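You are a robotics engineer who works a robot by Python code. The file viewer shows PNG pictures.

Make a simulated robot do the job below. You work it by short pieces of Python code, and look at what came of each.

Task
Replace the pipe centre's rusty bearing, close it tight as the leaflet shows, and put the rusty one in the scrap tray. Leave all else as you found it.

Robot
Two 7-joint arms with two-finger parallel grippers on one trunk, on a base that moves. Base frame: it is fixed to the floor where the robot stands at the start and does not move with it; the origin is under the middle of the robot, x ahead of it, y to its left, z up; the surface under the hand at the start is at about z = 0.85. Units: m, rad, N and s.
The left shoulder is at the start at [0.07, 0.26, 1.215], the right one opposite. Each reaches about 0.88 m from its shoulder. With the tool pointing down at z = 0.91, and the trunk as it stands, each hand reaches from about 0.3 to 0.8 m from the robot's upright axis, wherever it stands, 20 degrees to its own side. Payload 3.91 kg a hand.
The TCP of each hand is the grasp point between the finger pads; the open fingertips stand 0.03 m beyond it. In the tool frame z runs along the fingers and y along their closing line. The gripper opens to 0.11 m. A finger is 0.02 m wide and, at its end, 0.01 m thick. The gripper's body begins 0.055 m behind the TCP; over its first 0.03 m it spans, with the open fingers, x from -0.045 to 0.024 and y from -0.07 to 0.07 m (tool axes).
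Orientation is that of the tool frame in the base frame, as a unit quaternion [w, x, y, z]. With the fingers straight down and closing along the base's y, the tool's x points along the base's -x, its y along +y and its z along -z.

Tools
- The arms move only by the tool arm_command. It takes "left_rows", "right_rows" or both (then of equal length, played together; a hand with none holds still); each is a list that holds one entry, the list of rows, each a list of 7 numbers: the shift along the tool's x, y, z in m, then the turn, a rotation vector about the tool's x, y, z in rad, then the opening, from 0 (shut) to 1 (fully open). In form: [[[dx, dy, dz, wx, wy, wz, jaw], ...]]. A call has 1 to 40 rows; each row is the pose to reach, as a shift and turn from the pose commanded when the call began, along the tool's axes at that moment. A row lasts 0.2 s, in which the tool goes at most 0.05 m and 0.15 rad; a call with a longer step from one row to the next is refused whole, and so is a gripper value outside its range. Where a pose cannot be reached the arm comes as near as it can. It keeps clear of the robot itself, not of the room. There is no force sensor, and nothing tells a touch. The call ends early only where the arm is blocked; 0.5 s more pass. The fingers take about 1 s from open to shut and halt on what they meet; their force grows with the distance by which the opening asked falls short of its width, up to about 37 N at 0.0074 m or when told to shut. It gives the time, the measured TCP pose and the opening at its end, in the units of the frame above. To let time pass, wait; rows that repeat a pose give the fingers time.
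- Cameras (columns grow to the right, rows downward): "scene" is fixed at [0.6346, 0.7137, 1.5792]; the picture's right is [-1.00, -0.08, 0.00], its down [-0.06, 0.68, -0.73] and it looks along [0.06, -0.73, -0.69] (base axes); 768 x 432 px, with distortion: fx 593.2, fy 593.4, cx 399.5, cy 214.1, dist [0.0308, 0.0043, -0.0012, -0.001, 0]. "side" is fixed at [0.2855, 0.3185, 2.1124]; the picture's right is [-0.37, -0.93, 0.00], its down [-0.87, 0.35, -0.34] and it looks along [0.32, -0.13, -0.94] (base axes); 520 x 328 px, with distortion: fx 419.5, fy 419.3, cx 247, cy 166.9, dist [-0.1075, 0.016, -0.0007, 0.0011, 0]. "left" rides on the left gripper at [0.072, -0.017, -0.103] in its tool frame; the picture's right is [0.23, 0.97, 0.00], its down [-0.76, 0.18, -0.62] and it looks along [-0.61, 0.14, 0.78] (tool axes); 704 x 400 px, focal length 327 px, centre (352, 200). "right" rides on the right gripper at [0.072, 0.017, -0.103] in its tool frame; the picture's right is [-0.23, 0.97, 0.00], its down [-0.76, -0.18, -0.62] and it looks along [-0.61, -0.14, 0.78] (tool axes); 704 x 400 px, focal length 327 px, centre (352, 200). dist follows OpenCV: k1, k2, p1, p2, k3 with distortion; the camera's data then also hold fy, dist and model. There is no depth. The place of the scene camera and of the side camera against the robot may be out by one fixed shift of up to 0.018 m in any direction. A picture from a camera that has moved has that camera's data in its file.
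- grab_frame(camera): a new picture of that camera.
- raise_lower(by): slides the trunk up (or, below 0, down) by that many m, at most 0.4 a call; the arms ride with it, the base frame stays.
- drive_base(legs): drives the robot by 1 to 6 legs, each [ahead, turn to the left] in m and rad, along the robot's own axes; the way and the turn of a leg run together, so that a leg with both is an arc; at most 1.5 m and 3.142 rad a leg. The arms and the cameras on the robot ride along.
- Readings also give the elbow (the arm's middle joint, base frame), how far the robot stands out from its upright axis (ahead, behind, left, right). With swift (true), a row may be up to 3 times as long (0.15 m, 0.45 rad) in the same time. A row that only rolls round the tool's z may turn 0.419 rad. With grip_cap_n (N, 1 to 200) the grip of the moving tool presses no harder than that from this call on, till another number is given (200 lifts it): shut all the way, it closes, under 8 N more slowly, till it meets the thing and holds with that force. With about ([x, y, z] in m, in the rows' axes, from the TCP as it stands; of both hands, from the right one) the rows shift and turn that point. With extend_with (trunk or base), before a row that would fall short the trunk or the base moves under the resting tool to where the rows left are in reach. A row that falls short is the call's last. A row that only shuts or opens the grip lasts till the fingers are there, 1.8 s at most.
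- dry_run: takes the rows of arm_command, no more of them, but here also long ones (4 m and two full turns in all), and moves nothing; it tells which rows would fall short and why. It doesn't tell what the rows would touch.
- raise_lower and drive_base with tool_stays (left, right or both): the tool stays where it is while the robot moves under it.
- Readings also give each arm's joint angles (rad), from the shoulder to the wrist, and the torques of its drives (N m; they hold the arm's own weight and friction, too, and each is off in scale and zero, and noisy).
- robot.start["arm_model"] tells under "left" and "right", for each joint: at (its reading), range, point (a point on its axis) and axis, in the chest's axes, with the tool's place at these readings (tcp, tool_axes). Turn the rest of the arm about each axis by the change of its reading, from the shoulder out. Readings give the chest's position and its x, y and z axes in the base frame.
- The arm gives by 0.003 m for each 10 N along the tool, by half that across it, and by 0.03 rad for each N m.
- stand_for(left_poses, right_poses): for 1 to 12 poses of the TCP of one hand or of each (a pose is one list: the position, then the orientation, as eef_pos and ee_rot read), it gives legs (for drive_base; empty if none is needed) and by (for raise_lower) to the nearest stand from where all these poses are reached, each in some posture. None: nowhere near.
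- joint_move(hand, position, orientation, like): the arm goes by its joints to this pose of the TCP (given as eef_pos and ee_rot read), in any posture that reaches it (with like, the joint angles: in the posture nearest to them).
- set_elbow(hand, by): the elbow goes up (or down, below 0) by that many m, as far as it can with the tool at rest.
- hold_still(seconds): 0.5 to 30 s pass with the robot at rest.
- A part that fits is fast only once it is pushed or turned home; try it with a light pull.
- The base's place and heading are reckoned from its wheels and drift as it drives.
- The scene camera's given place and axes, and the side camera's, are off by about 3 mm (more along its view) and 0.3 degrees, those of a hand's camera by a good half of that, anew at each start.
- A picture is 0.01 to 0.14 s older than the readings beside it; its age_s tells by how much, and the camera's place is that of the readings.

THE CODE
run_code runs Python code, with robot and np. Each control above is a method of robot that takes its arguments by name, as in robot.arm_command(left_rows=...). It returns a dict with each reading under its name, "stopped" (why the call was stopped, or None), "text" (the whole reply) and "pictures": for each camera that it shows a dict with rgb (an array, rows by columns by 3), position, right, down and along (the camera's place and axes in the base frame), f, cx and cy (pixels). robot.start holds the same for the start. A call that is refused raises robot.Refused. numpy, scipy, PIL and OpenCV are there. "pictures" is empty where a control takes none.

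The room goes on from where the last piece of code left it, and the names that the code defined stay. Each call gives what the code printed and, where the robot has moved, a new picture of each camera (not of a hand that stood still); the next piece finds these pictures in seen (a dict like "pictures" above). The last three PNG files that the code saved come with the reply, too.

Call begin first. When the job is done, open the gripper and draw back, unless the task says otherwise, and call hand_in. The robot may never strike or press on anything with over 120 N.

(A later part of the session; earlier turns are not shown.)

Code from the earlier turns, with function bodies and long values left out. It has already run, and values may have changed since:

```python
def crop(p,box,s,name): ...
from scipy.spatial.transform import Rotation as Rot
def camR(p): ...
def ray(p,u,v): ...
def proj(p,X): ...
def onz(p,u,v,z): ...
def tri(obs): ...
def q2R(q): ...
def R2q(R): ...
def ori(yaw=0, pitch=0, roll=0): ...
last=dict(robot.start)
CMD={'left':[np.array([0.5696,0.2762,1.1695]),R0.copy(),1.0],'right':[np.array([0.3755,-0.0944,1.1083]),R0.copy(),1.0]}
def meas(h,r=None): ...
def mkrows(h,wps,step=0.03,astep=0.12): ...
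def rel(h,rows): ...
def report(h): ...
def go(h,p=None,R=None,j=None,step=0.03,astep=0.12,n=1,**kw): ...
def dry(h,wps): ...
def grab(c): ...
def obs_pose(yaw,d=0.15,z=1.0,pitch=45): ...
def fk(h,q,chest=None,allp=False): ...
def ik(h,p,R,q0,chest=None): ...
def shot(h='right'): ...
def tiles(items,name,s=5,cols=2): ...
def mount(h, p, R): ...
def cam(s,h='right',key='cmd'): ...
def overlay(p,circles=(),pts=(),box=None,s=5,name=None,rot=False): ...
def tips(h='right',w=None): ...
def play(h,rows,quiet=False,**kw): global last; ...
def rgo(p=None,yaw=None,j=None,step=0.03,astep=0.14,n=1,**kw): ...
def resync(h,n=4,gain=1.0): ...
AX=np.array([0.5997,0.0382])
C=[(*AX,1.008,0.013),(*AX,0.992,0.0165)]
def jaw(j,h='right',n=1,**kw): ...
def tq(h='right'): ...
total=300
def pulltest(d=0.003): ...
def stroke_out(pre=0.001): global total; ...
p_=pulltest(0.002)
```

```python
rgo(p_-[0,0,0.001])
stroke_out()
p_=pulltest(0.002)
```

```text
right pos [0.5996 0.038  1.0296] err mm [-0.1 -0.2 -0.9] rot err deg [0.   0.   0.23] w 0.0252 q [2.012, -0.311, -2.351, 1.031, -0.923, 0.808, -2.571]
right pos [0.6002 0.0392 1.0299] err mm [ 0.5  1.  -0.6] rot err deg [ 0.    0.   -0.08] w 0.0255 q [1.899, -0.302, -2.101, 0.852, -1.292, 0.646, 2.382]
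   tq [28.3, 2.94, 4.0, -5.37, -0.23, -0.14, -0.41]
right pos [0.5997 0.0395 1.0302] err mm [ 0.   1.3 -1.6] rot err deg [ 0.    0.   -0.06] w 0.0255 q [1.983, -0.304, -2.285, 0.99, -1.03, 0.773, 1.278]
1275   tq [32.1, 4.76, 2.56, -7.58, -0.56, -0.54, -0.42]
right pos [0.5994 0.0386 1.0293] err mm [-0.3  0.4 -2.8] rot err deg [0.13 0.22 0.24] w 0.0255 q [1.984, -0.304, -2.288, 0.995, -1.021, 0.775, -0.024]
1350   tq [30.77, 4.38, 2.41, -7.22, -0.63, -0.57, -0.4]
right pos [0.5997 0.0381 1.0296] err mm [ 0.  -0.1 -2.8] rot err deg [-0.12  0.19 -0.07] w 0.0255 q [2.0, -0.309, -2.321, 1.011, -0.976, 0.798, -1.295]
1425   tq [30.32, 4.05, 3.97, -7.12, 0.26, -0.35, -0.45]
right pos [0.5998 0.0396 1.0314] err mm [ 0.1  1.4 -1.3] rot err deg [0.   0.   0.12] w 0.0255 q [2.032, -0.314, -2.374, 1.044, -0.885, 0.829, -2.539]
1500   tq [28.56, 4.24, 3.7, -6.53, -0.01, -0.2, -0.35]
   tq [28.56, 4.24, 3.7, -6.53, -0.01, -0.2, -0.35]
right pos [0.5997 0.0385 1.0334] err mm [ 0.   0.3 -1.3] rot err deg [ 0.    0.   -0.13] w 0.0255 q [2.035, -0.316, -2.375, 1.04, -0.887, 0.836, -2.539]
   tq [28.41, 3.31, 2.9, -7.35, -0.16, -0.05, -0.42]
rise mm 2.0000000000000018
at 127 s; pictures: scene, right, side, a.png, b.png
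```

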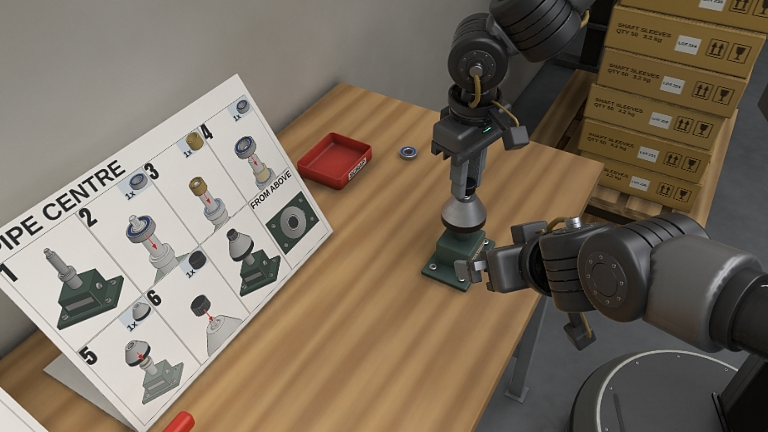

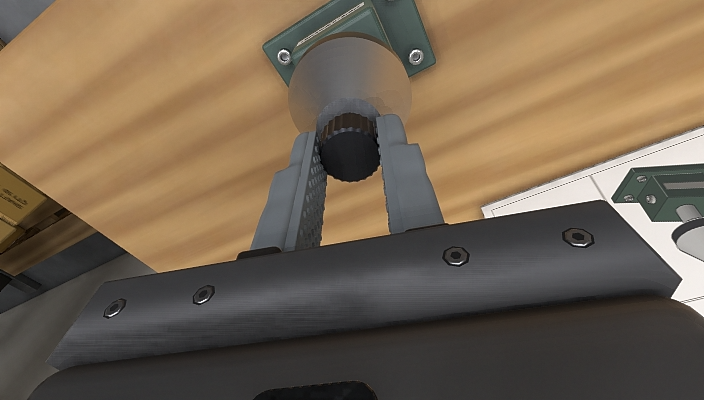

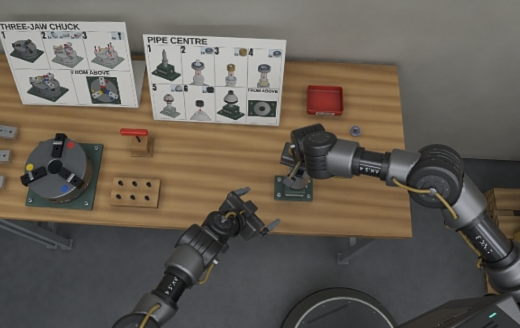

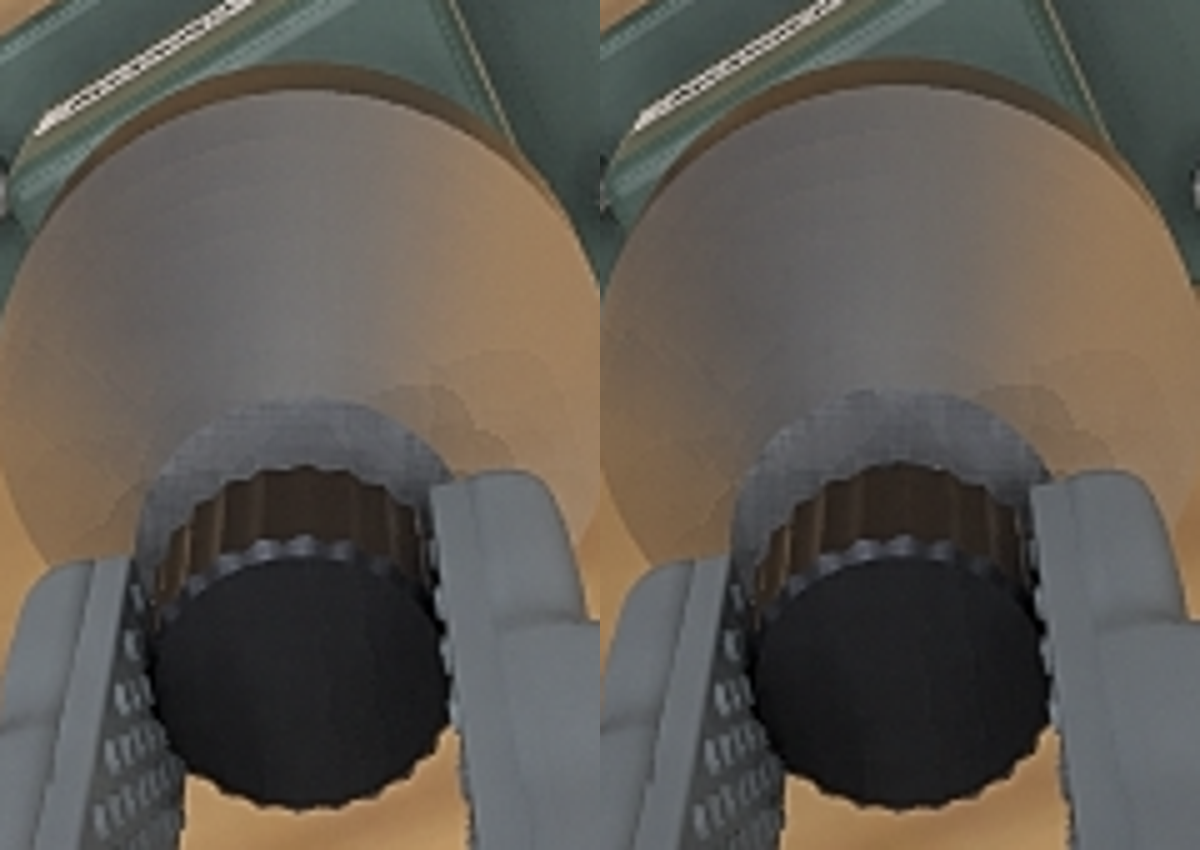

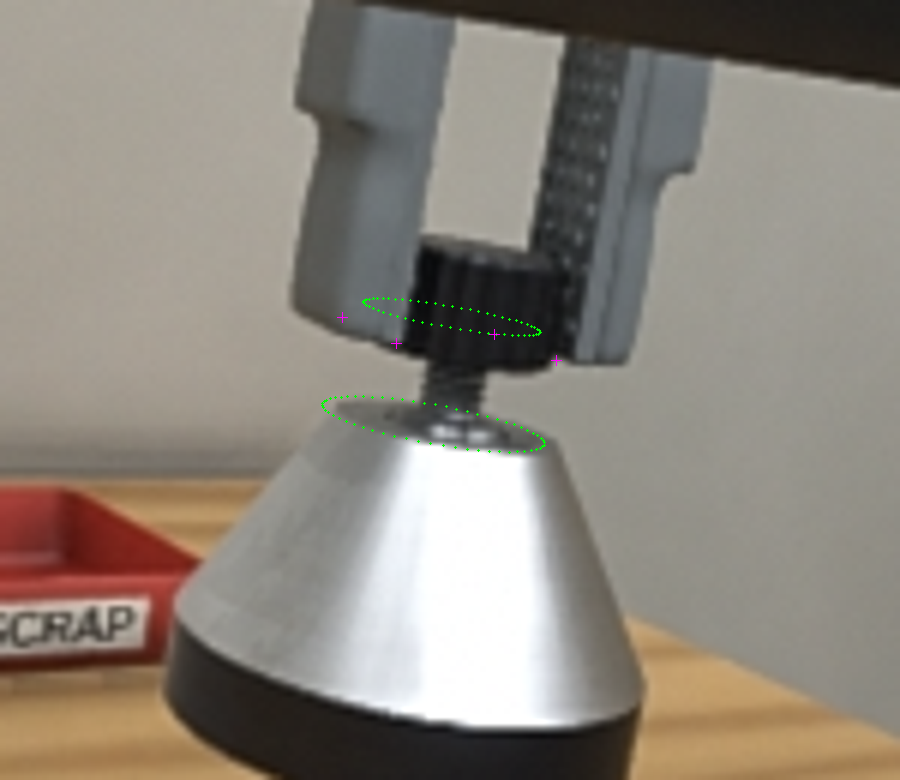

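```python
rgo([*AX,1.045],step=0.004); tq()
capheld=shot()
rgo([*AX,1.07],-70)
l=shot('left'); overlay(cam(l,'left'),C,tips(),(250,90,400,250),6,'b.png',True)
PK={'cap':np.array([0.48,-0.19])}
rgo([0.52,-0.12,1.07],-90); rgo([*PK['cap'],0.93]); tq()
```

```text
right pos [0.5992 0.039  1.0441] err mm [-0.5  0.8 -0.9] rot err deg [ 0.04  0.11 -0.13] w 0.0255 q [2.054, -0.318, -2.375, 1.037, -0.89, 0.857, -2.543]
   tq [27.98, 3.66, 2.89, -7.18, -0.16, -0.07, -0.42]
right pos [0.5989 0.0384 1.069 ] err mm [-0.8  0.2 -1. ] rot err deg [ 0.    0.   -0.05] w 0.0255 q [2.053, -0.314, -2.288, 0.958, -1.072, 0.86, -2.162]
right pos [ 0.5191 -0.1205  1.0691] err mm [-0.9 -0.5 -0.9] rot err deg [ 0.24  0.08 -0.  ] w 0.0255 q [2.091, 0.253, -1.988, 1.744, -1.206, 0.447, -1.672]
right pos [ 0.4803 -0.1898  0.9284] err mm [ 0.3  0.2 -1.6] rot err deg [ 0.32  0.   -0.  ] w 0.0255 q [1.857, 0.426, -2.114, 1.963, -1.082, 0.084, -1.653]
   tq [26.07, -2.06, 7.54, -2.49, -0.15, -0.07, -0.37]
at 133 s; pictures: scene, right, side, b.png
```

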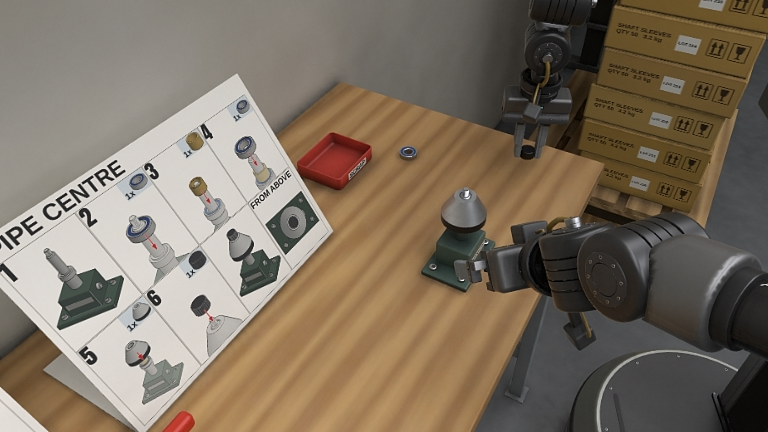

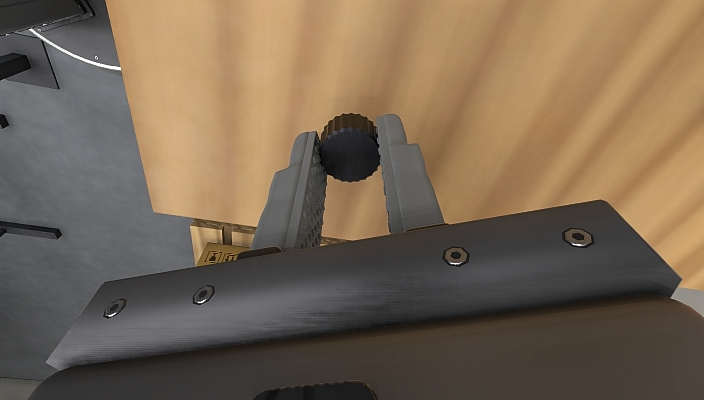

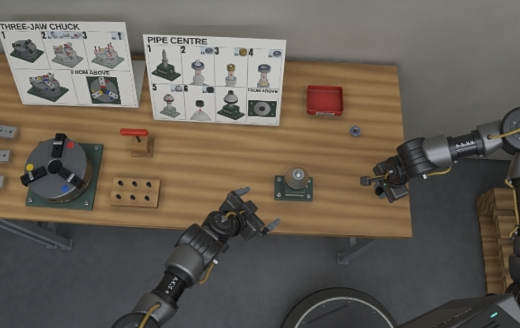

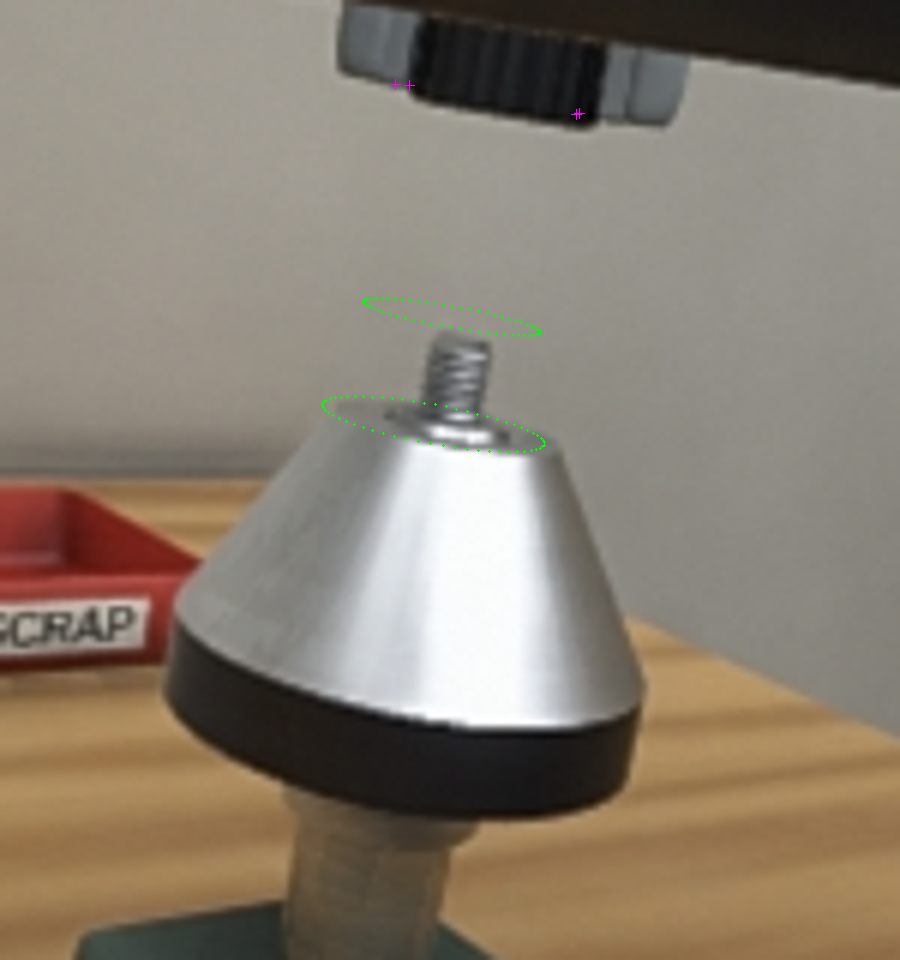

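```python
def jac(h):
    q=np.array(last[h+'_joint angles']); p,R=fk(h,q); J=np.zeros((6,7))
    for i in range(7):
        d=np.zeros(7); d[i]=1e-5; p2,R2=fk(h,q+d); J[:3,i]=(p2-p)/1e-5; J[3:,i]=Rot.from_matrix(R2@R.T).as_rotvec()/1e-5
    return J
def tau(h='right'): return np.array(last[h+'_joint torques'])
def force(t0,h='right'):
    # force that the hand exerts, relative to torque reading t0
    J=jac(h); W=np.diag([1/0.4,1/0.4,1/0.4,1/0.4,1/0.12,1/0.12,1/0.1])
    return np.linalg.lstsq(W@J[:3].T,W@(tau(h)-t0),rcond=None)[0]
def descend(zmin,dz=0.0015,fmax=4.0,verbose=True,h='right'):
    t0=tau(h); p=CMD[h][0].copy()
    while p[2]>zmin+1e-6:
        p[2]=max(zmin,p[2]-dz); go(h,p.copy(),quiet=True); F=force(t0,h)
        if verbose: print('z %.4f meas %.4f F'%(p[2],last[h+'_eef_pos'][2]),np.round(F,1))
        if F[2]<-fmax: return True
    return False
rgo([*PK['cap'],0.894],step=0.015); rgo([*PK['cap'],0.892])
descend(0.874)
```

```text
right pos [ 0.4805 -0.1904  0.8924] err mm [ 0.5 -0.4 -1.6] rot err deg [ 0.32  0.   -0.  ] w 0.0255 q [1.778, 0.415, -2.135, 1.925, -1.052, 0.017, -1.681]
right pos [ 0.4801 -0.19    0.8902] err mm [ 0.1  0.  -1.8] rot err deg [ 0.32  0.   -0.  ] w 0.0255 q [1.775, 0.414, -2.136, 1.922, -1.051, 0.016, -1.682]
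z 0.8905 meas 0.8894 F [-0.  -0.1  0.9]
z 0.8890 meas 0.8871 F [-0.7 -0.1  1.1]
z 0.8875 meas 0.8860 F [ 0.1 -0.1  1. ]
z 0.8860 meas 0.8849 F [ 0.2 -0.   0.5]
z 0.8845 meas 0.8832 F [-0.1  0.   0.9]
z 0.8830 meas 0.8818 F [-1.2 -0.5  2.2]
z 0.8815 meas 0.8818 F [ 0.4  0.1 -3.7]
z 0.8800 meas 0.8818 F [  0.7   1.2 -10.2]
at 138 s; pictures: scene, right, side
```

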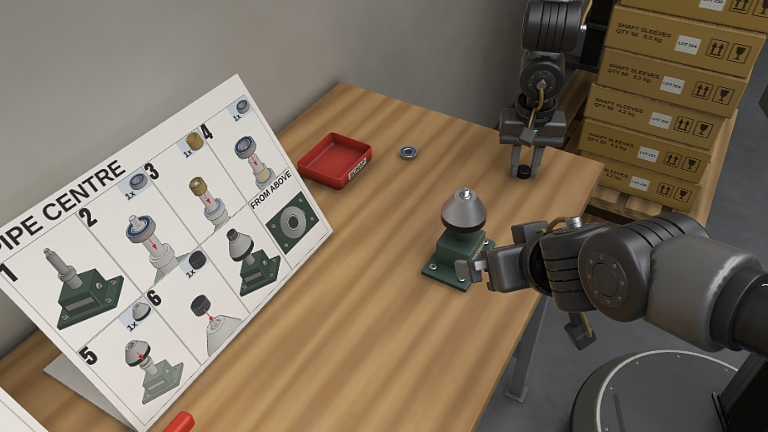

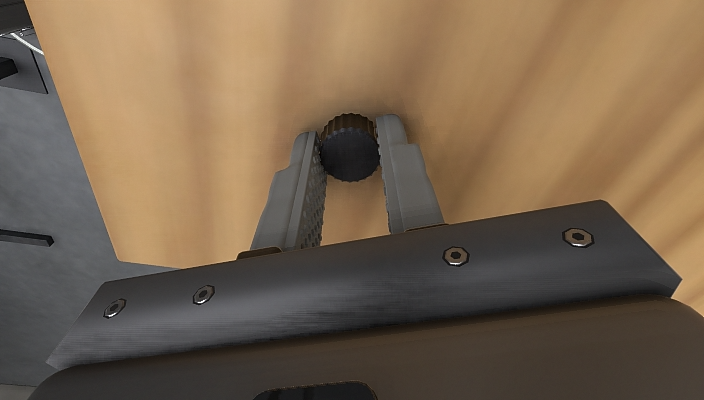

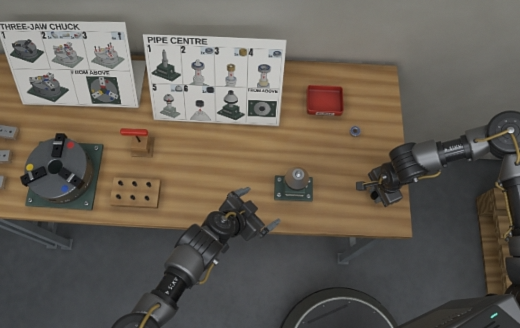

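```python
rgo([*PK['cap'],0.8825]); jaw(0.42,n=2); capref=shot()
rgo([*PK['cap'],0.93],step=0.015); rgo([*PK['cap'],1.07]); rgo([*AX,1.07],-70,1.0)
l=shot('left'); lc=cam(l,'left')
def axisz(p,u,v,ax=None):
    ax=AX if ax is None else ax
    o,d=ray(p,u,v); t=((ax-o[:2])@d[:2])/(d[:2]@d[:2]); X=o+t*d
    n=np.array([-d[1],d[0]])/np.linalg.norm(d[:2]); return X[2],(X[:2]-ax)@n
def unrot(X,Y,box=(250,90,400,250),s=6): return box[2]-X/s, box[3]-Y/s
for nm,(X,Y) in dict(studtop=(461,336),coneL=(335,405),coneR=(556,440),bandtopL=(174,610),bandtopR=(645,690),bandbotL=(163,690),bandbotR=(631,770)).items(): print(nm,np.round(axisz(lc,*unrot(X,Y)),4))
```

```text
right pos [ 0.4808 -0.1892  0.8818] err mm [ 0.8  0.8 -0.7] rot err deg [ 0.24 -0.24 -0.  ] w 0.0255 q [1.756, 0.41, -2.14, 1.911, -1.045, -0.002, -1.688]
right pos [ 0.4802 -0.1889  0.8819] err mm [ 0.2  1.1 -0.6] rot err deg [ 0.24 -0.24 -0.  ] w 0.0463 q [1.754, 0.408, -2.14, 1.913, -1.045, -0.003, -1.688]
right pos [ 0.4794 -0.1893  0.9294] err mm [-0.6  0.7 -0.6] rot err deg [ 0.24 -0.24 -0.  ] w 0.0463 q [1.862, 0.424, -2.115, 1.969, -1.08, 0.084, -1.649]
right pos [ 0.4805 -0.1897  1.0691] err mm [ 0.5  0.3 -0.9] rot err deg [ 0.24 -0.24 -0.  ] w 0.0463 q [2.14, 0.456, -2.002, 1.991, -1.21, 0.393, -1.644]
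right pos [0.5993 0.0393 1.068 ] err mm [-0.4  1.1 -2. ] rot err deg [ 0.04  0.25 -0.05] w 0.1097 q [2.03, -0.319, -2.255, 0.92, -1.136, 0.843, -2.217]
studtop [ 1.0054 -0.0018]
coneL [0.9922 0.0146]
coneR [ 0.993 -0.018]
bandtopL [0.9581 0.0332]
bandtopR [ 0.9598 -0.0371]
bandbotL [0.9457 0.0329]
bandbotR [ 0.9476 -0.0373]
at 145 s; pictures: scene, right, side
```

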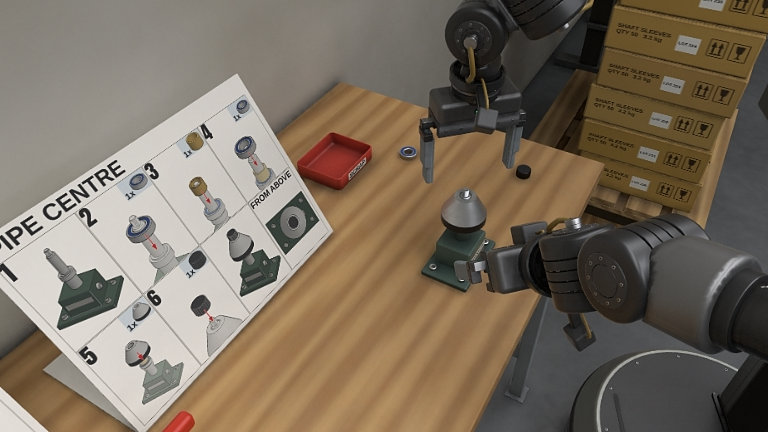

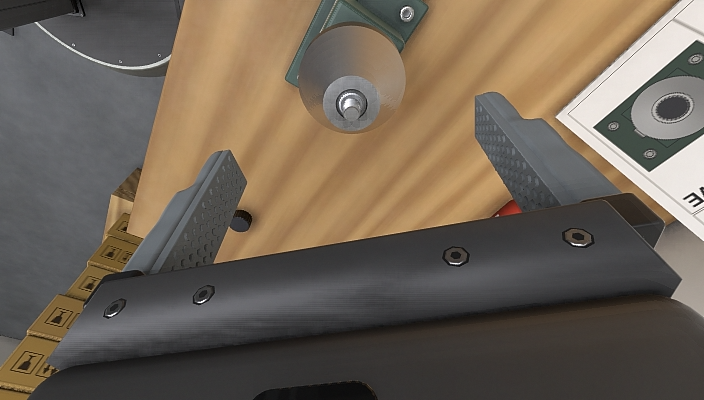

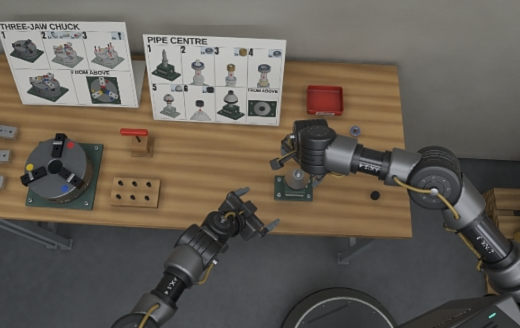

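```python
rgo([*AX,1.0],j=0.85,step=0.02); rgo([*AX,0.9790],step=0.008); tq(); t0=tau()
sr=shot(); jaw(0,n=2); tq(); print(force(t0))
l=shot('left'); overlay(cam(l,'left'),[],tips(),(230,60,430,250),5,'b.png',True)
```

```text
right pos [0.5998 0.0371 0.9984] err mm [ 0.1 -1.1 -1.6] rot err deg [-0.03  0.16 -0.05] w 0.0937 q [1.908, -0.295, -2.241, 0.969, -1.075, 0.688, -2.161]
right pos [0.6005 0.0381 0.9778] err mm [ 0.8 -0.1 -1.2] rot err deg [0.   0.   0.11] w 0.0937 q [1.869, -0.297, -2.251, 0.965, -1.054, 0.658, -2.152]
   tq [29.2, 2.65, 4.28, -5.69, -0.15, -0.23, -0.38]
right pos [0.6006 0.0382 0.9782] err mm [ 0.9  0.  -0.8] rot err deg [ 0.04  0.25 -0.05] w 0.0677 q [1.869, -0.302, -2.257, 0.956, -1.056, 0.668, -2.155]
   tq [28.14, 1.69, 4.16, -5.94, 0.08, -0.29, -0.37]
[ 0.5979  1.1323 -2.1935]
at 148 s; pictures: scene, right, side, b.png
```

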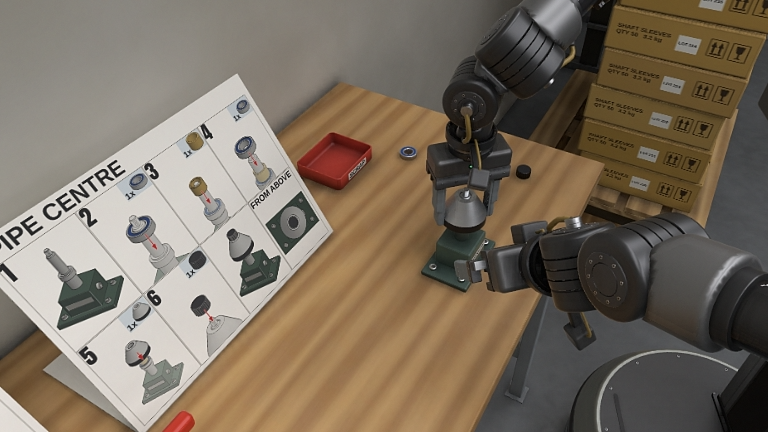

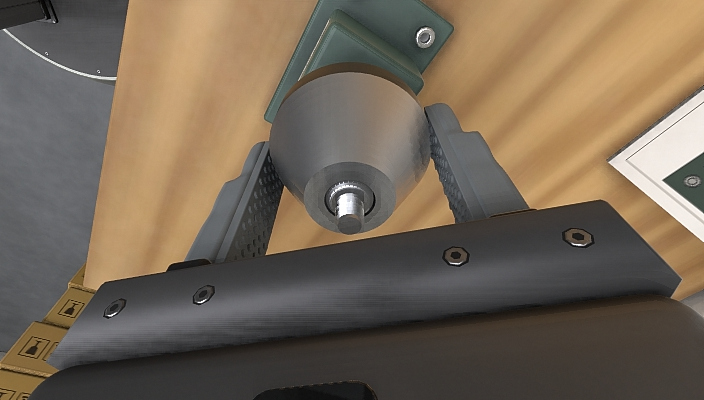

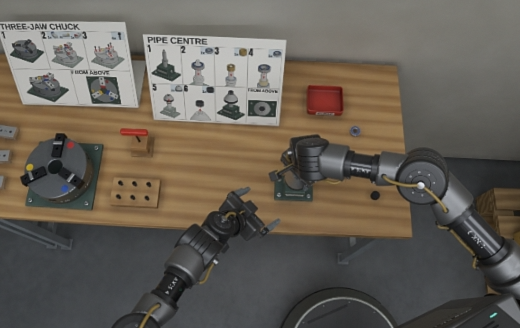

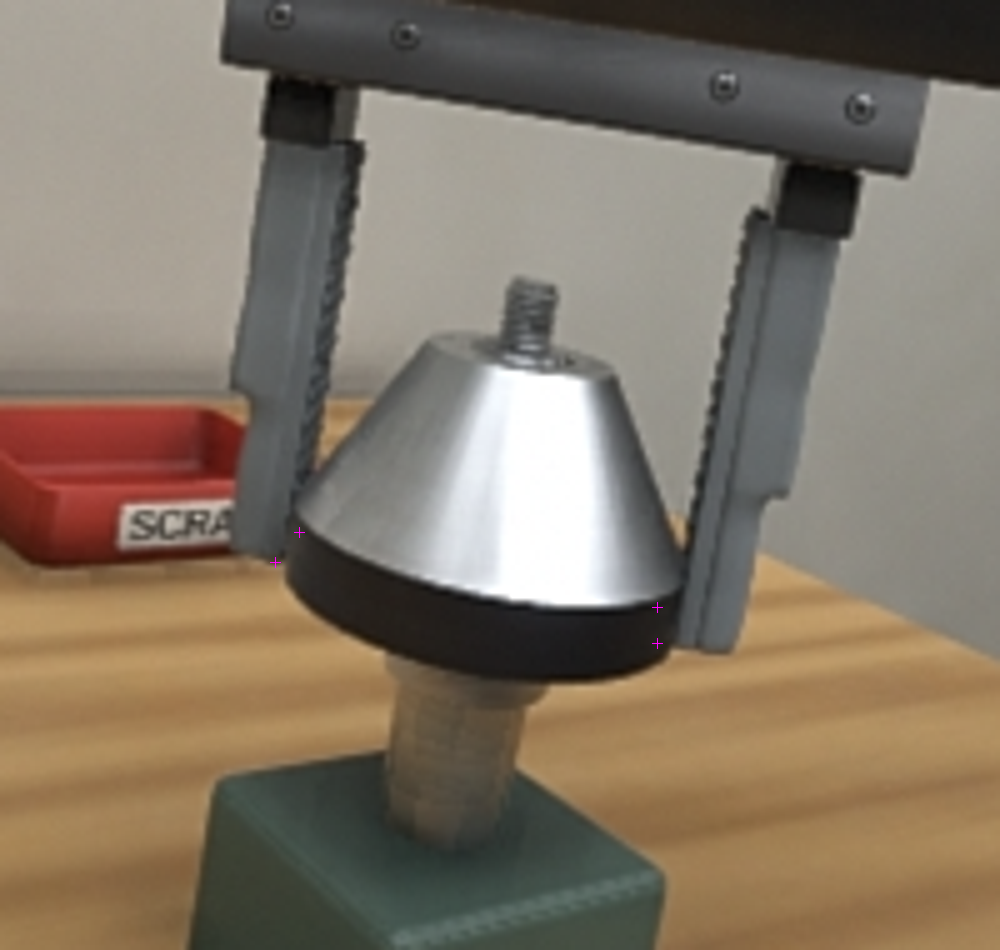

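```python
coneref=shot(); t0=tau(); conelift=[]
for z in (0.981,0.984,0.99,1.0,1.012,1.025,1.04,1.055):
    rgo([*AX,z],step=0.004,quiet=True); F=force(t0); print(z,last['right_eef_pos'],np.round(F,1),last['right_gripper_width']); conelift.append(shot())
    if np.linalg.norm(F)>20: break
l=shot('left'); overlay(cam(l,'left'),[],tips(),(230,60,430,250),6,'b.png',True)
```

```text
0.981 [0.6006, 0.0382, 0.9782] [-0.7 -0.2  7.1] 0.0677
0.984 [0.6001, 0.038, 0.9807] [-0.3 -0.6 10.1] 0.0677
0.99 [0.6006, 0.0393, 0.988] [-0.2 -0.3  8.2] 0.0677
1.0 [0.6003, 0.0397, 0.999] [-0.3 -0.9  9.4] 0.0677
1.012 [0.5989, 0.0395, 1.0107] [-0.5 -1.1  7.6] 0.0677
1.025 [0.6006, 0.0388, 1.0243] [-0.6 -0.9  7.5] 0.0677
1.04 [0.5997, 0.0379, 1.0386] [-0.1 -1.4  7.4] 0.0677
1.055 [0.5996, 0.0383, 1.053] [-0.1 -1.6  9. ] 0.0677
at 156 s; pictures: scene, right, side, b.png
```

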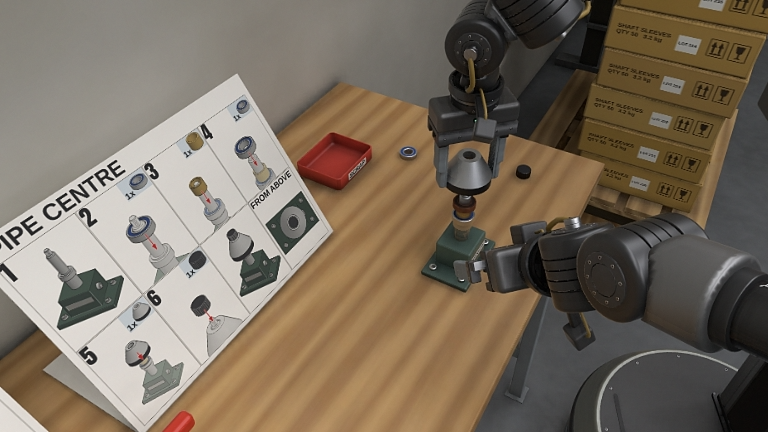

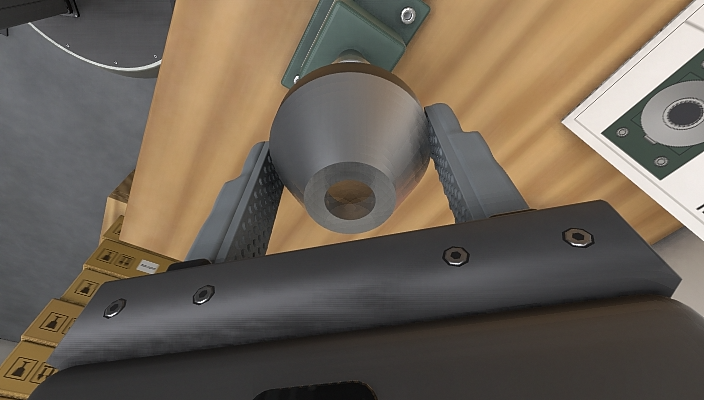

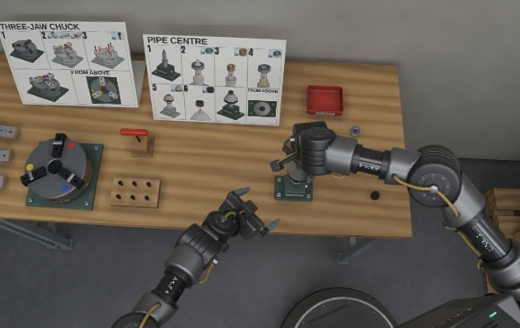

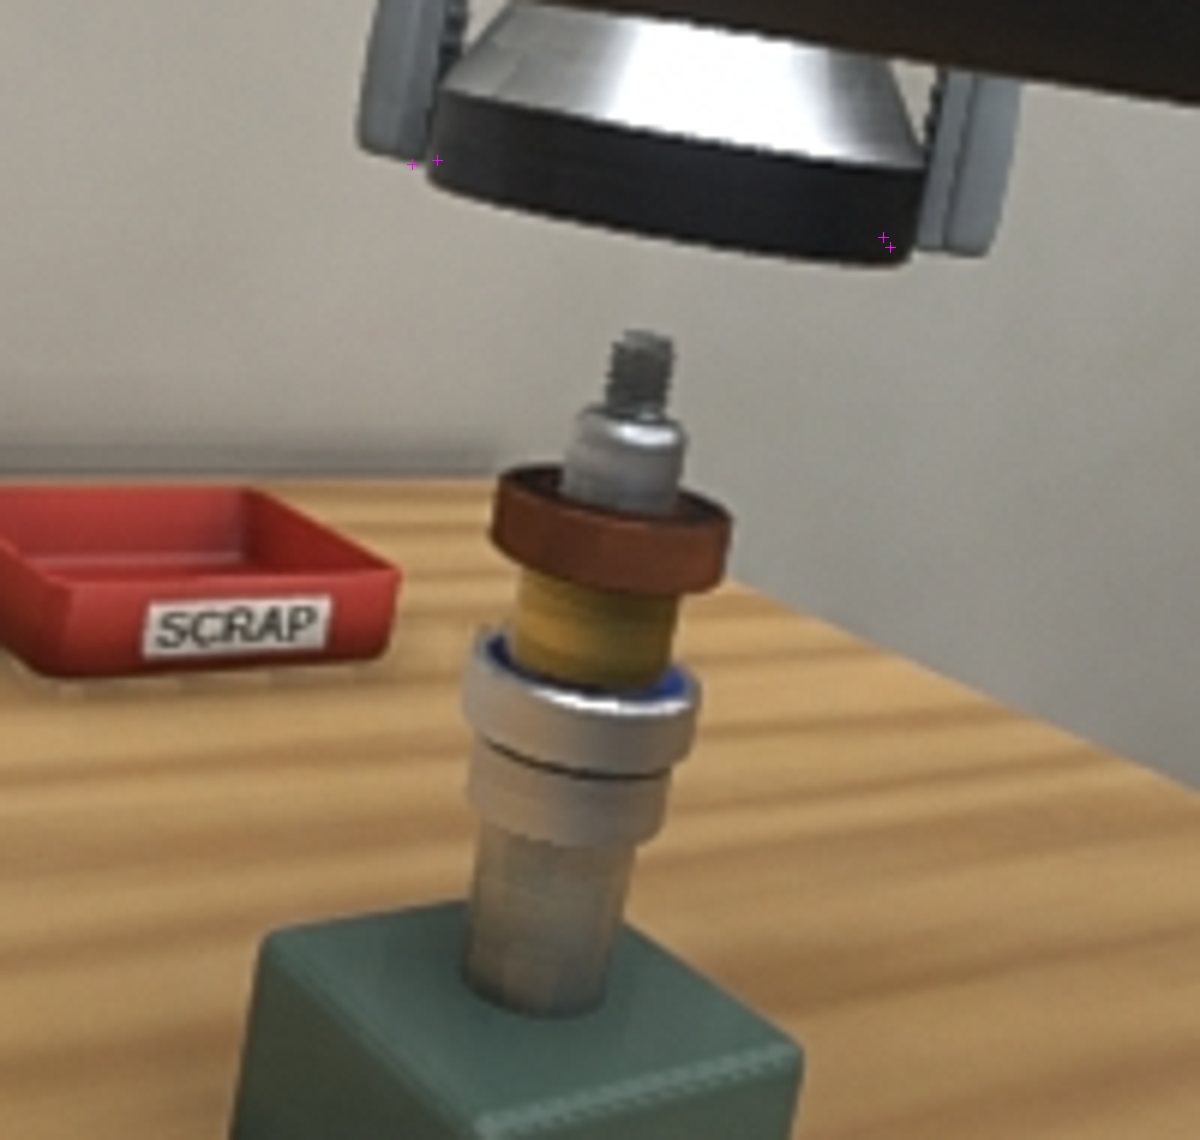

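```python
stackref=l
PK['cone']=np.array([0.595,-0.135])
rgo([*AX,1.065],step=0.01); rgo([*PK['cone'],1.065],step=0.02); rgo([*PK['cone'],0.892],step=0.02); rgo([*PK['cone'],0.889])
descend(0.876,fmax=9)
```

```text
right pos [0.5989 0.0388 1.0647] err mm [-0.8  0.6 -0.3] rot err deg [ 0.04  0.25 -0.05] w 0.0677 q [2.032, -0.312, -2.257, 0.944, -1.115, 0.831, -2.194]
right pos [ 0.5952 -0.1346  1.0644] err mm [ 0.2  0.4 -0.6] rot err deg [ 0.04  0.25 -0.05] w 0.0677 q [2.079, 0.152, -2.175, 1.407, -1.14, 0.578, -2.265]
right pos [ 0.5946 -0.1336  0.8901] err mm [-0.4  1.4 -1.9] rot err deg [0.07 0.09 0.04] w 0.0677 q [1.742, 0.143, -2.197, 1.34, -1.016, 0.298, -2.264]
right pos [ 0.5946 -0.1321  0.8874] err mm [-0.4  2.9 -1.6] rot err deg [ 0.07  0.09 -0.05] w 0.0677 q [1.738, 0.143, -2.199, 1.34, -1.012, 0.295, -2.264]
z 0.8875 meas 0.8861 F [ 0.2  0.3 -0.4]
z 0.8860 meas 0.8841 F [-0.7  0.3 -0.3]
z 0.8845 meas 0.8833 F [-0.2  0.1 -0.1]
z 0.8830 meas 0.8830 F [-0.9 -0.4 -3.4]
z 0.8815 meas 0.8830 F [-2.1  0.3 -8.1]
z 0.8800 meas 0.8830 F [ -2.5   1.  -12. ]
at 166 s; pictures: scene, right, side
```

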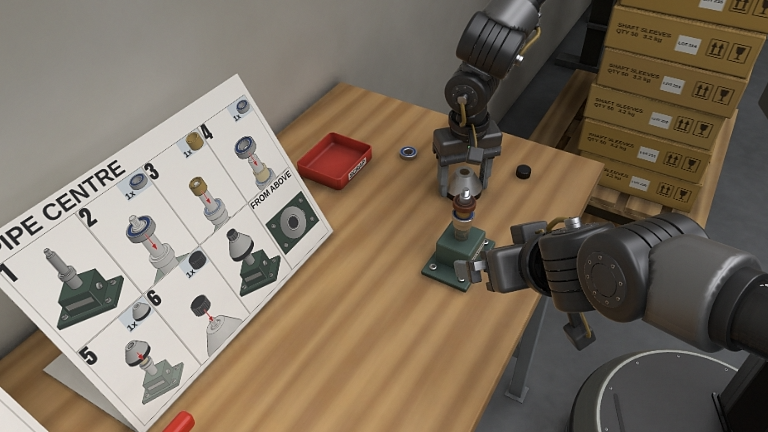

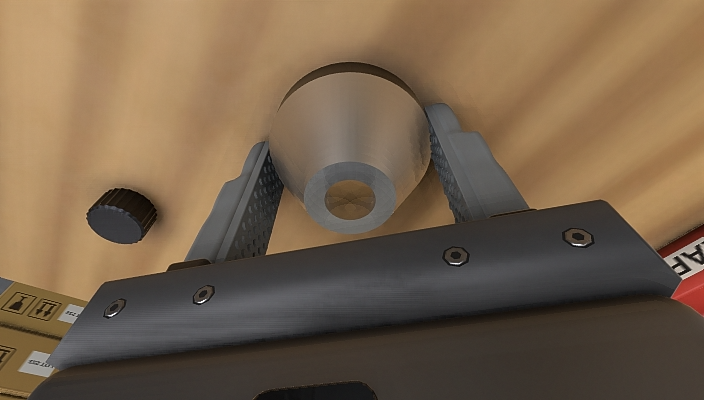

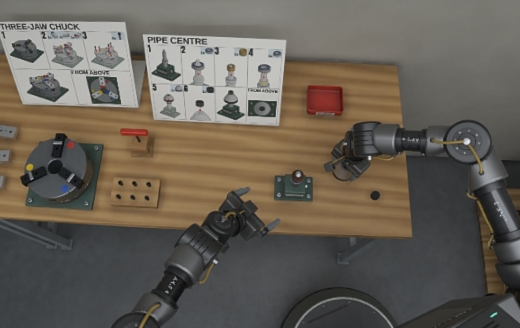

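```python
rgo([*PK['cone'],0.8822]); jaw(0.85,n=2); coneparked=shot()
rgo([*PK['cone'],0.96],step=0.015); rgo([*PK['cone'],1.06]); rgo([*AX,1.05],-70,0.55)
lc=cam(stackref,'left')
for nm,(X,Y) in dict(studtop=(643,335),shoulderL=(574,422),shoulderR=(688,437),topL=(497,482),topR=(733,520),botL=(491,538),botR=(724,578),lowtopL=(470,650),lowtopR=(702,692),lowbotL=(463,705),lowbotR=(692,745)).items(): print(nm,np.round(axisz(lc,*unrot(X,Y,(230,60,430,250))),4))
sr=shot(); overlay(cam(sr),[],[],(290,50,410,170),8,'a.png')
```

```text
right pos [ 0.5942 -0.1344  0.8823] err mm [-0.8  0.6  0.1] rot err deg [0.04 0.25 0.04] w 0.0677 q [1.73, 0.143, -2.201, 1.337, -1.009, 0.29, -2.267]
right pos [ 0.5943 -0.135   0.8805] err mm [-0.7  0.  -1.7] rot err deg [-0.04 -0.25  0.04] w 0.0935 q [1.726, 0.145, -2.203, 1.339, -1.004, 0.279, -2.265]
right pos [ 0.5955 -0.1335  0.9603] err mm [0.5 1.5 0.3] rot err deg [-0.1  -0.35  0.04] w 0.0935 q [1.866, 0.169, -2.154, 1.403, -1.087, 0.368, -2.25]
right pos [ 0.5943 -0.1343  1.059 ] err mm [-0.7  0.7 -1. ] rot err deg [-0.1  -0.35 -0.05] w 0.0935 q [2.04, 0.168, -2.114, 1.395, -1.197, 0.529, -2.29]
right pos [0.6005 0.0388 1.0497] err mm [ 0.8  0.6 -0.3] rot err deg [ 0.38  0.15 -0.05] w 0.0605 q [1.967, -0.305, -2.18, 0.899, -1.206, 0.745, -2.264]
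studtop [ 1.0056 -0.0021]
shoulderL [0.9912 0.0057]
shoulderR [ 0.992  -0.0111]
topL [0.9804 0.0154]
topR [ 0.9813 -0.0197]
botL [0.9719 0.0149]
botR [ 0.9725 -0.0199]
lowtopL [0.9544 0.0152]
lowtopR [ 0.955  -0.0198]
lowbotL [0.9459 0.0148]
lowbotR [ 0.9467 -0.0198]
at 173 s; pictures: scene, right, side, a.png
```

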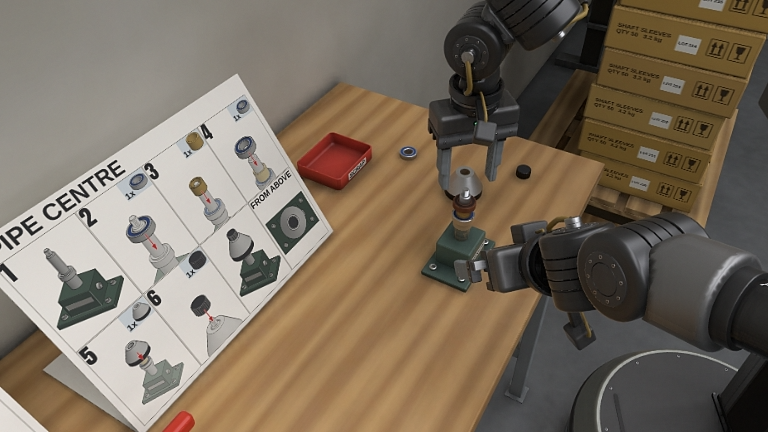

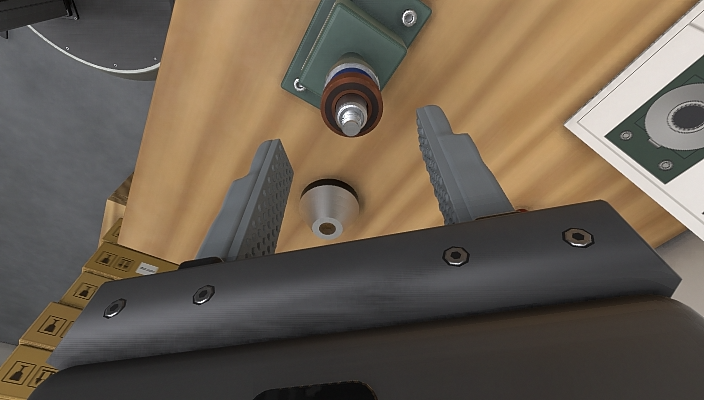

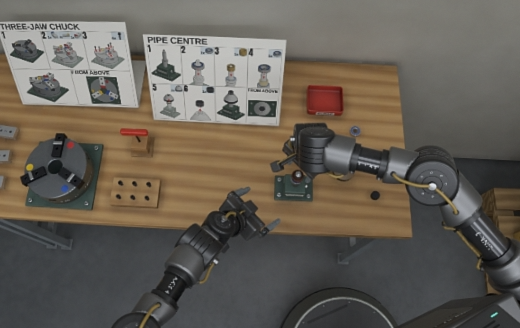

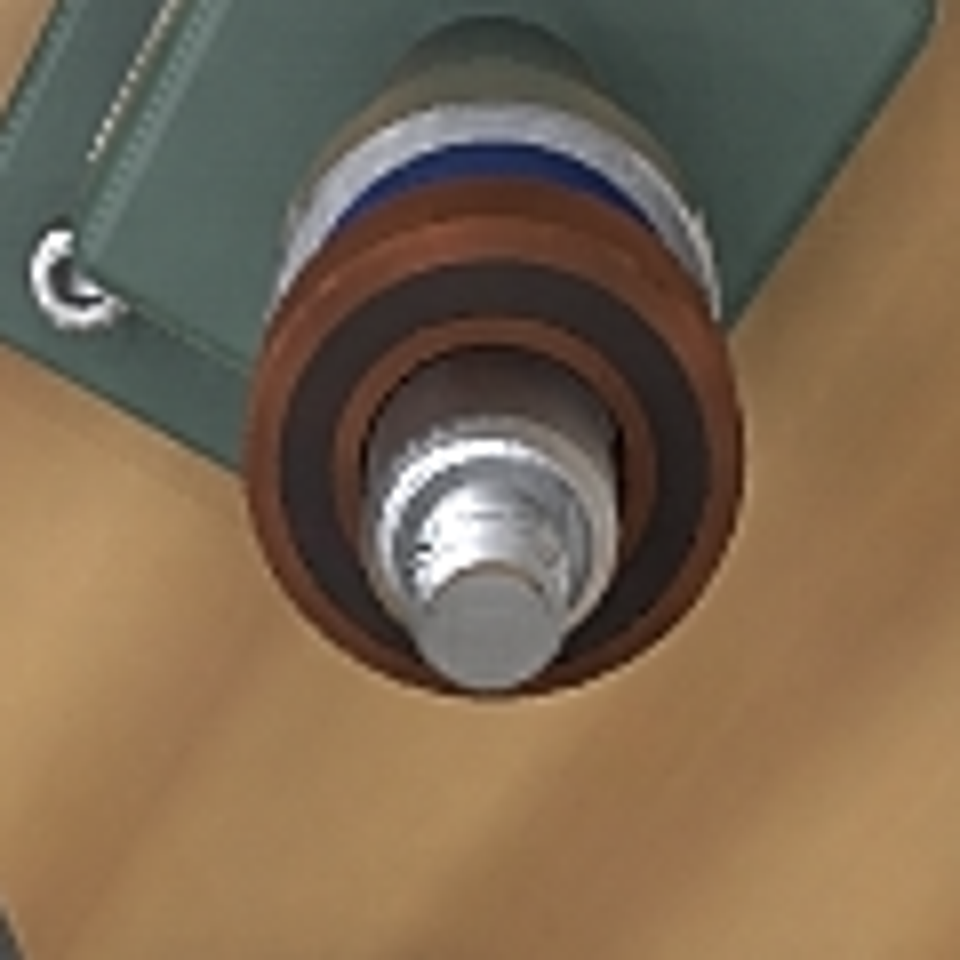

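```python
rgo([*AX,1.015],step=0.015); rgo([*AX,1.003],step=0.006); t0=tau(); rustopen=shot()
jaw(0,n=2); print(force(t0)); rustref=shot(); rustrefL=shot('left'); t0=tau()
overlay(cam(rustrefL,'left'),[],tips(),(260,90,400,230),6,'a.png',True)
rustlift=[]
for z in (1.005,1.008,1.014,1.022,1.03,1.042):
    rgo([*AX,z],step=0.004,quiet=True); F=force(t0); print(z,last['right_eef_pos'],np.round(F,1),last['right_gripper_width']); rustlift.append((shot(),shot('left')))
    if np.linalg.norm(F)>15: break
l=shot('left'); overlay(cam(l,'left'),[],tips(),(260,90,400,230),6,'b.png',True)
```

```text
right pos [0.5992 0.0383 1.0143] err mm [-0.5  0.1 -0.7] rot err deg [ 0.38  0.15 -0.05] w 0.0605 q [1.904, -0.29, -2.173, 0.929, -1.171, 0.67, -2.232]
right pos [0.5992 0.0389 1.0037] err mm [-0.5  0.7  0.7] rot err deg [ 0.29  0.22 -0.05] w 0.0605 q [1.883, -0.291, -2.178, 0.927, -1.159, 0.653, -2.227]
right pos [0.5991 0.0388 1.0035] err mm [-0.6  0.6  0.5] rot err deg [ 0.29  0.22 -0.05] w 0.0328 q [1.883, -0.291, -2.178, 0.927, -1.159, 0.654, -2.227]
[-0.2905 -0.376  -0.741 ]
1.005 [0.5991, 0.0385, 1.0029] [-0.2 -0.   2.4] 0.0328
1.008 [0.6, 0.0377, 1.0078] [0.6 0.2 2.2] 0.0328
1.014 [0.5991, 0.0398, 1.014] [0.4 0.2 2.2] 0.0328
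1.022 [0.5994, 0.0391, 1.0216] [1.1 0.  2.4] 0.0328
1.03 [0.5989, 0.0376, 1.0299] [-0.3 -0.5  2.7] 0.0328
1.042 [0.6007, 0.0371, 1.041] [-0.2 -0.5  0.6] 0.0328
at 180 s; pictures: scene, right, side, a.png, b.png
```

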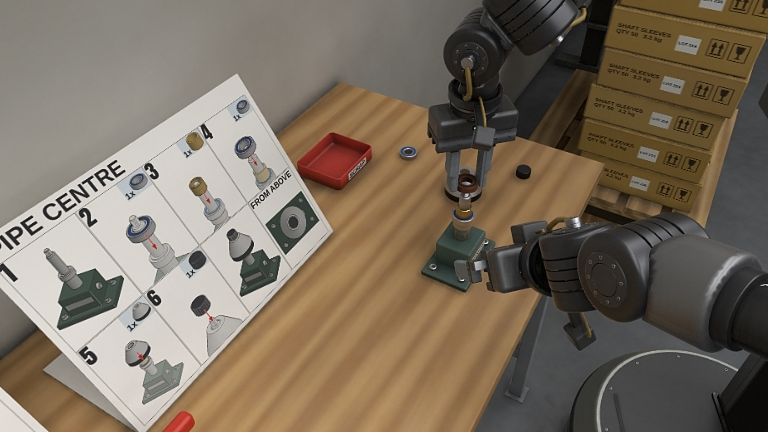

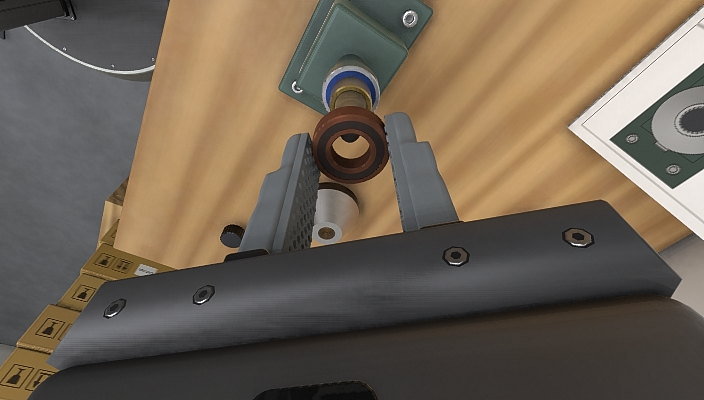

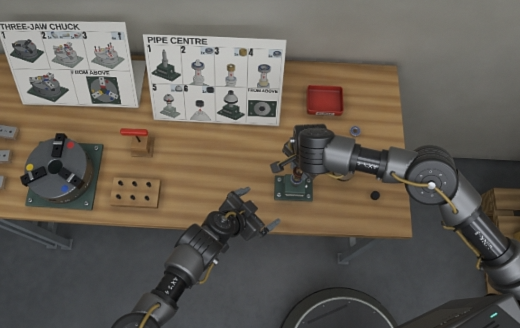

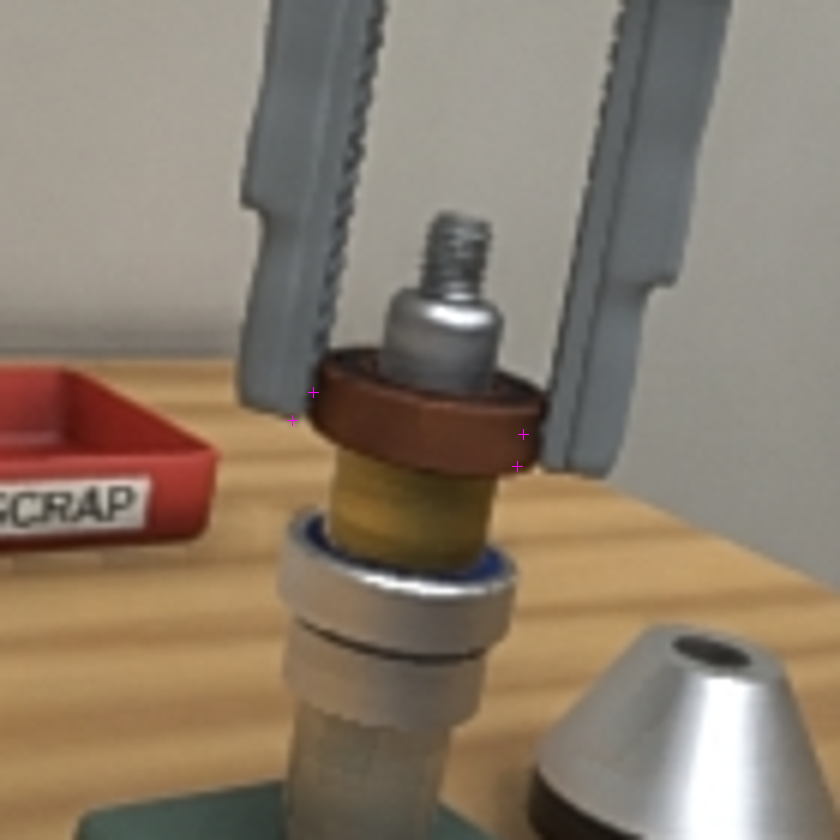

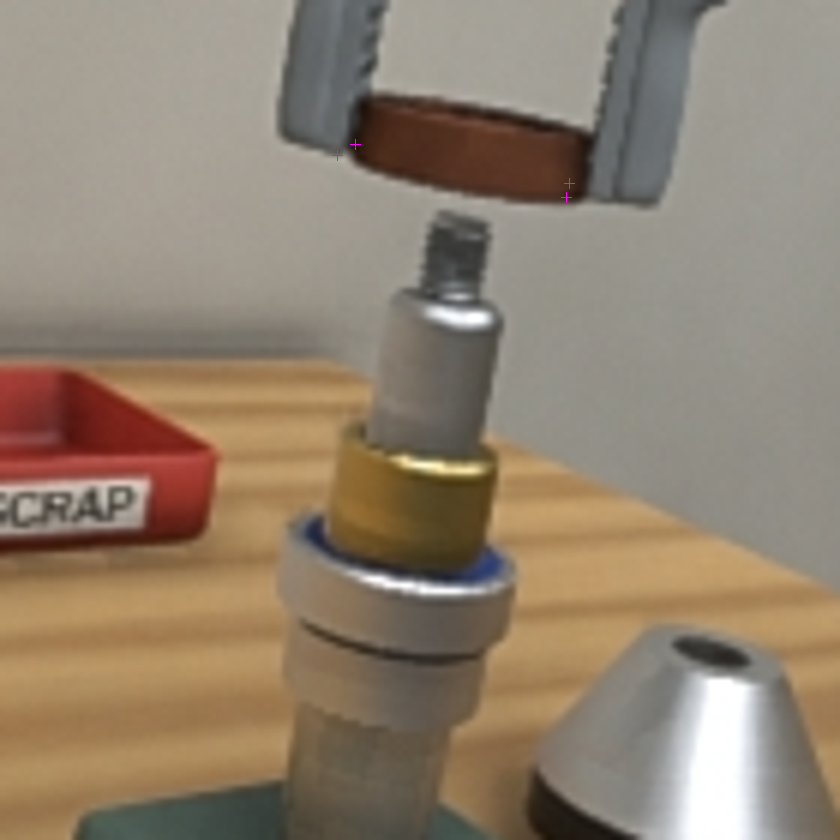

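```python
rgo([*AX,1.06],step=0.01); rgo([0.64,-0.17,1.04],-110,step=0.02); rgo([0.67,-0.18,1.0],-185)
def tippose(tip,R): return np.array(tip)-R@np.array([0,0,0.0265])
for pit in (20,25,30,35,40):
    R=ori(-5,pit,-180); print(pit,end=' '); dry('right',[(tippose([0.80,-0.18,0.95],R),R,0),(tippose([0.835,-0.185,0.93],R),R,0),(tippose([0.835,-0.185,0.868],R),R,0)])
```

```text
right pos [0.598  0.0384 1.0591] err mm [-1.7  0.2 -0.9] rot err deg [ 0.29  0.22 -0.05] w 0.0328 q [1.99, -0.307, -2.192, 0.901, -1.201, 0.771, -2.262]
right pos [ 0.6398 -0.17    1.0388] err mm [-0.2 -0.  -1.2] rot err deg [-0.19 -0.13 -0.04] w 0.0328 q [1.955, 0.152, -2.145, 1.14, -1.262, 0.552, -1.827]
right pos [ 0.6712 -0.1799  0.9989] err mm [ 1.2  0.1 -1.1] rot err deg [ 0.24  0.22 -0.04] w 0.0328 q [1.817, 0.087, -2.133, 0.852, -1.316, 0.539, -0.717]
20 right hand would fall short: row 3, 4 (row 3: joint 3 at its end (1 is at the shoulder); short by 0.041 m and 0.0 rad; no clear posture reaches the last pose from here; it does with the base 0.1 m ahead and 0.0 to the left; with extend_with the robot looks for a place from which the rows are in reach)
25 right hand would fall short: row 3, 4 (row 3: joint 3 at its end (1 is at the shoulder); short by 0.018 m and 0.0 rad; the last pose is in reach with the trunk moved by -0.05 m; with extend_with the robot looks for a place from which the rows are in reach)
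30 right hand would fall short: row 4 (row 4: joint 3 at its end (1 is at the shoulder); short by 0.021 m and 0.0 rad; another posture of the arm reaches the last pose; with extend_with the robot looks for a place from which the rows are in reach)
35 every row is in reach
40 every row is in reach
at 186 s; pictures: scene, right, side
```

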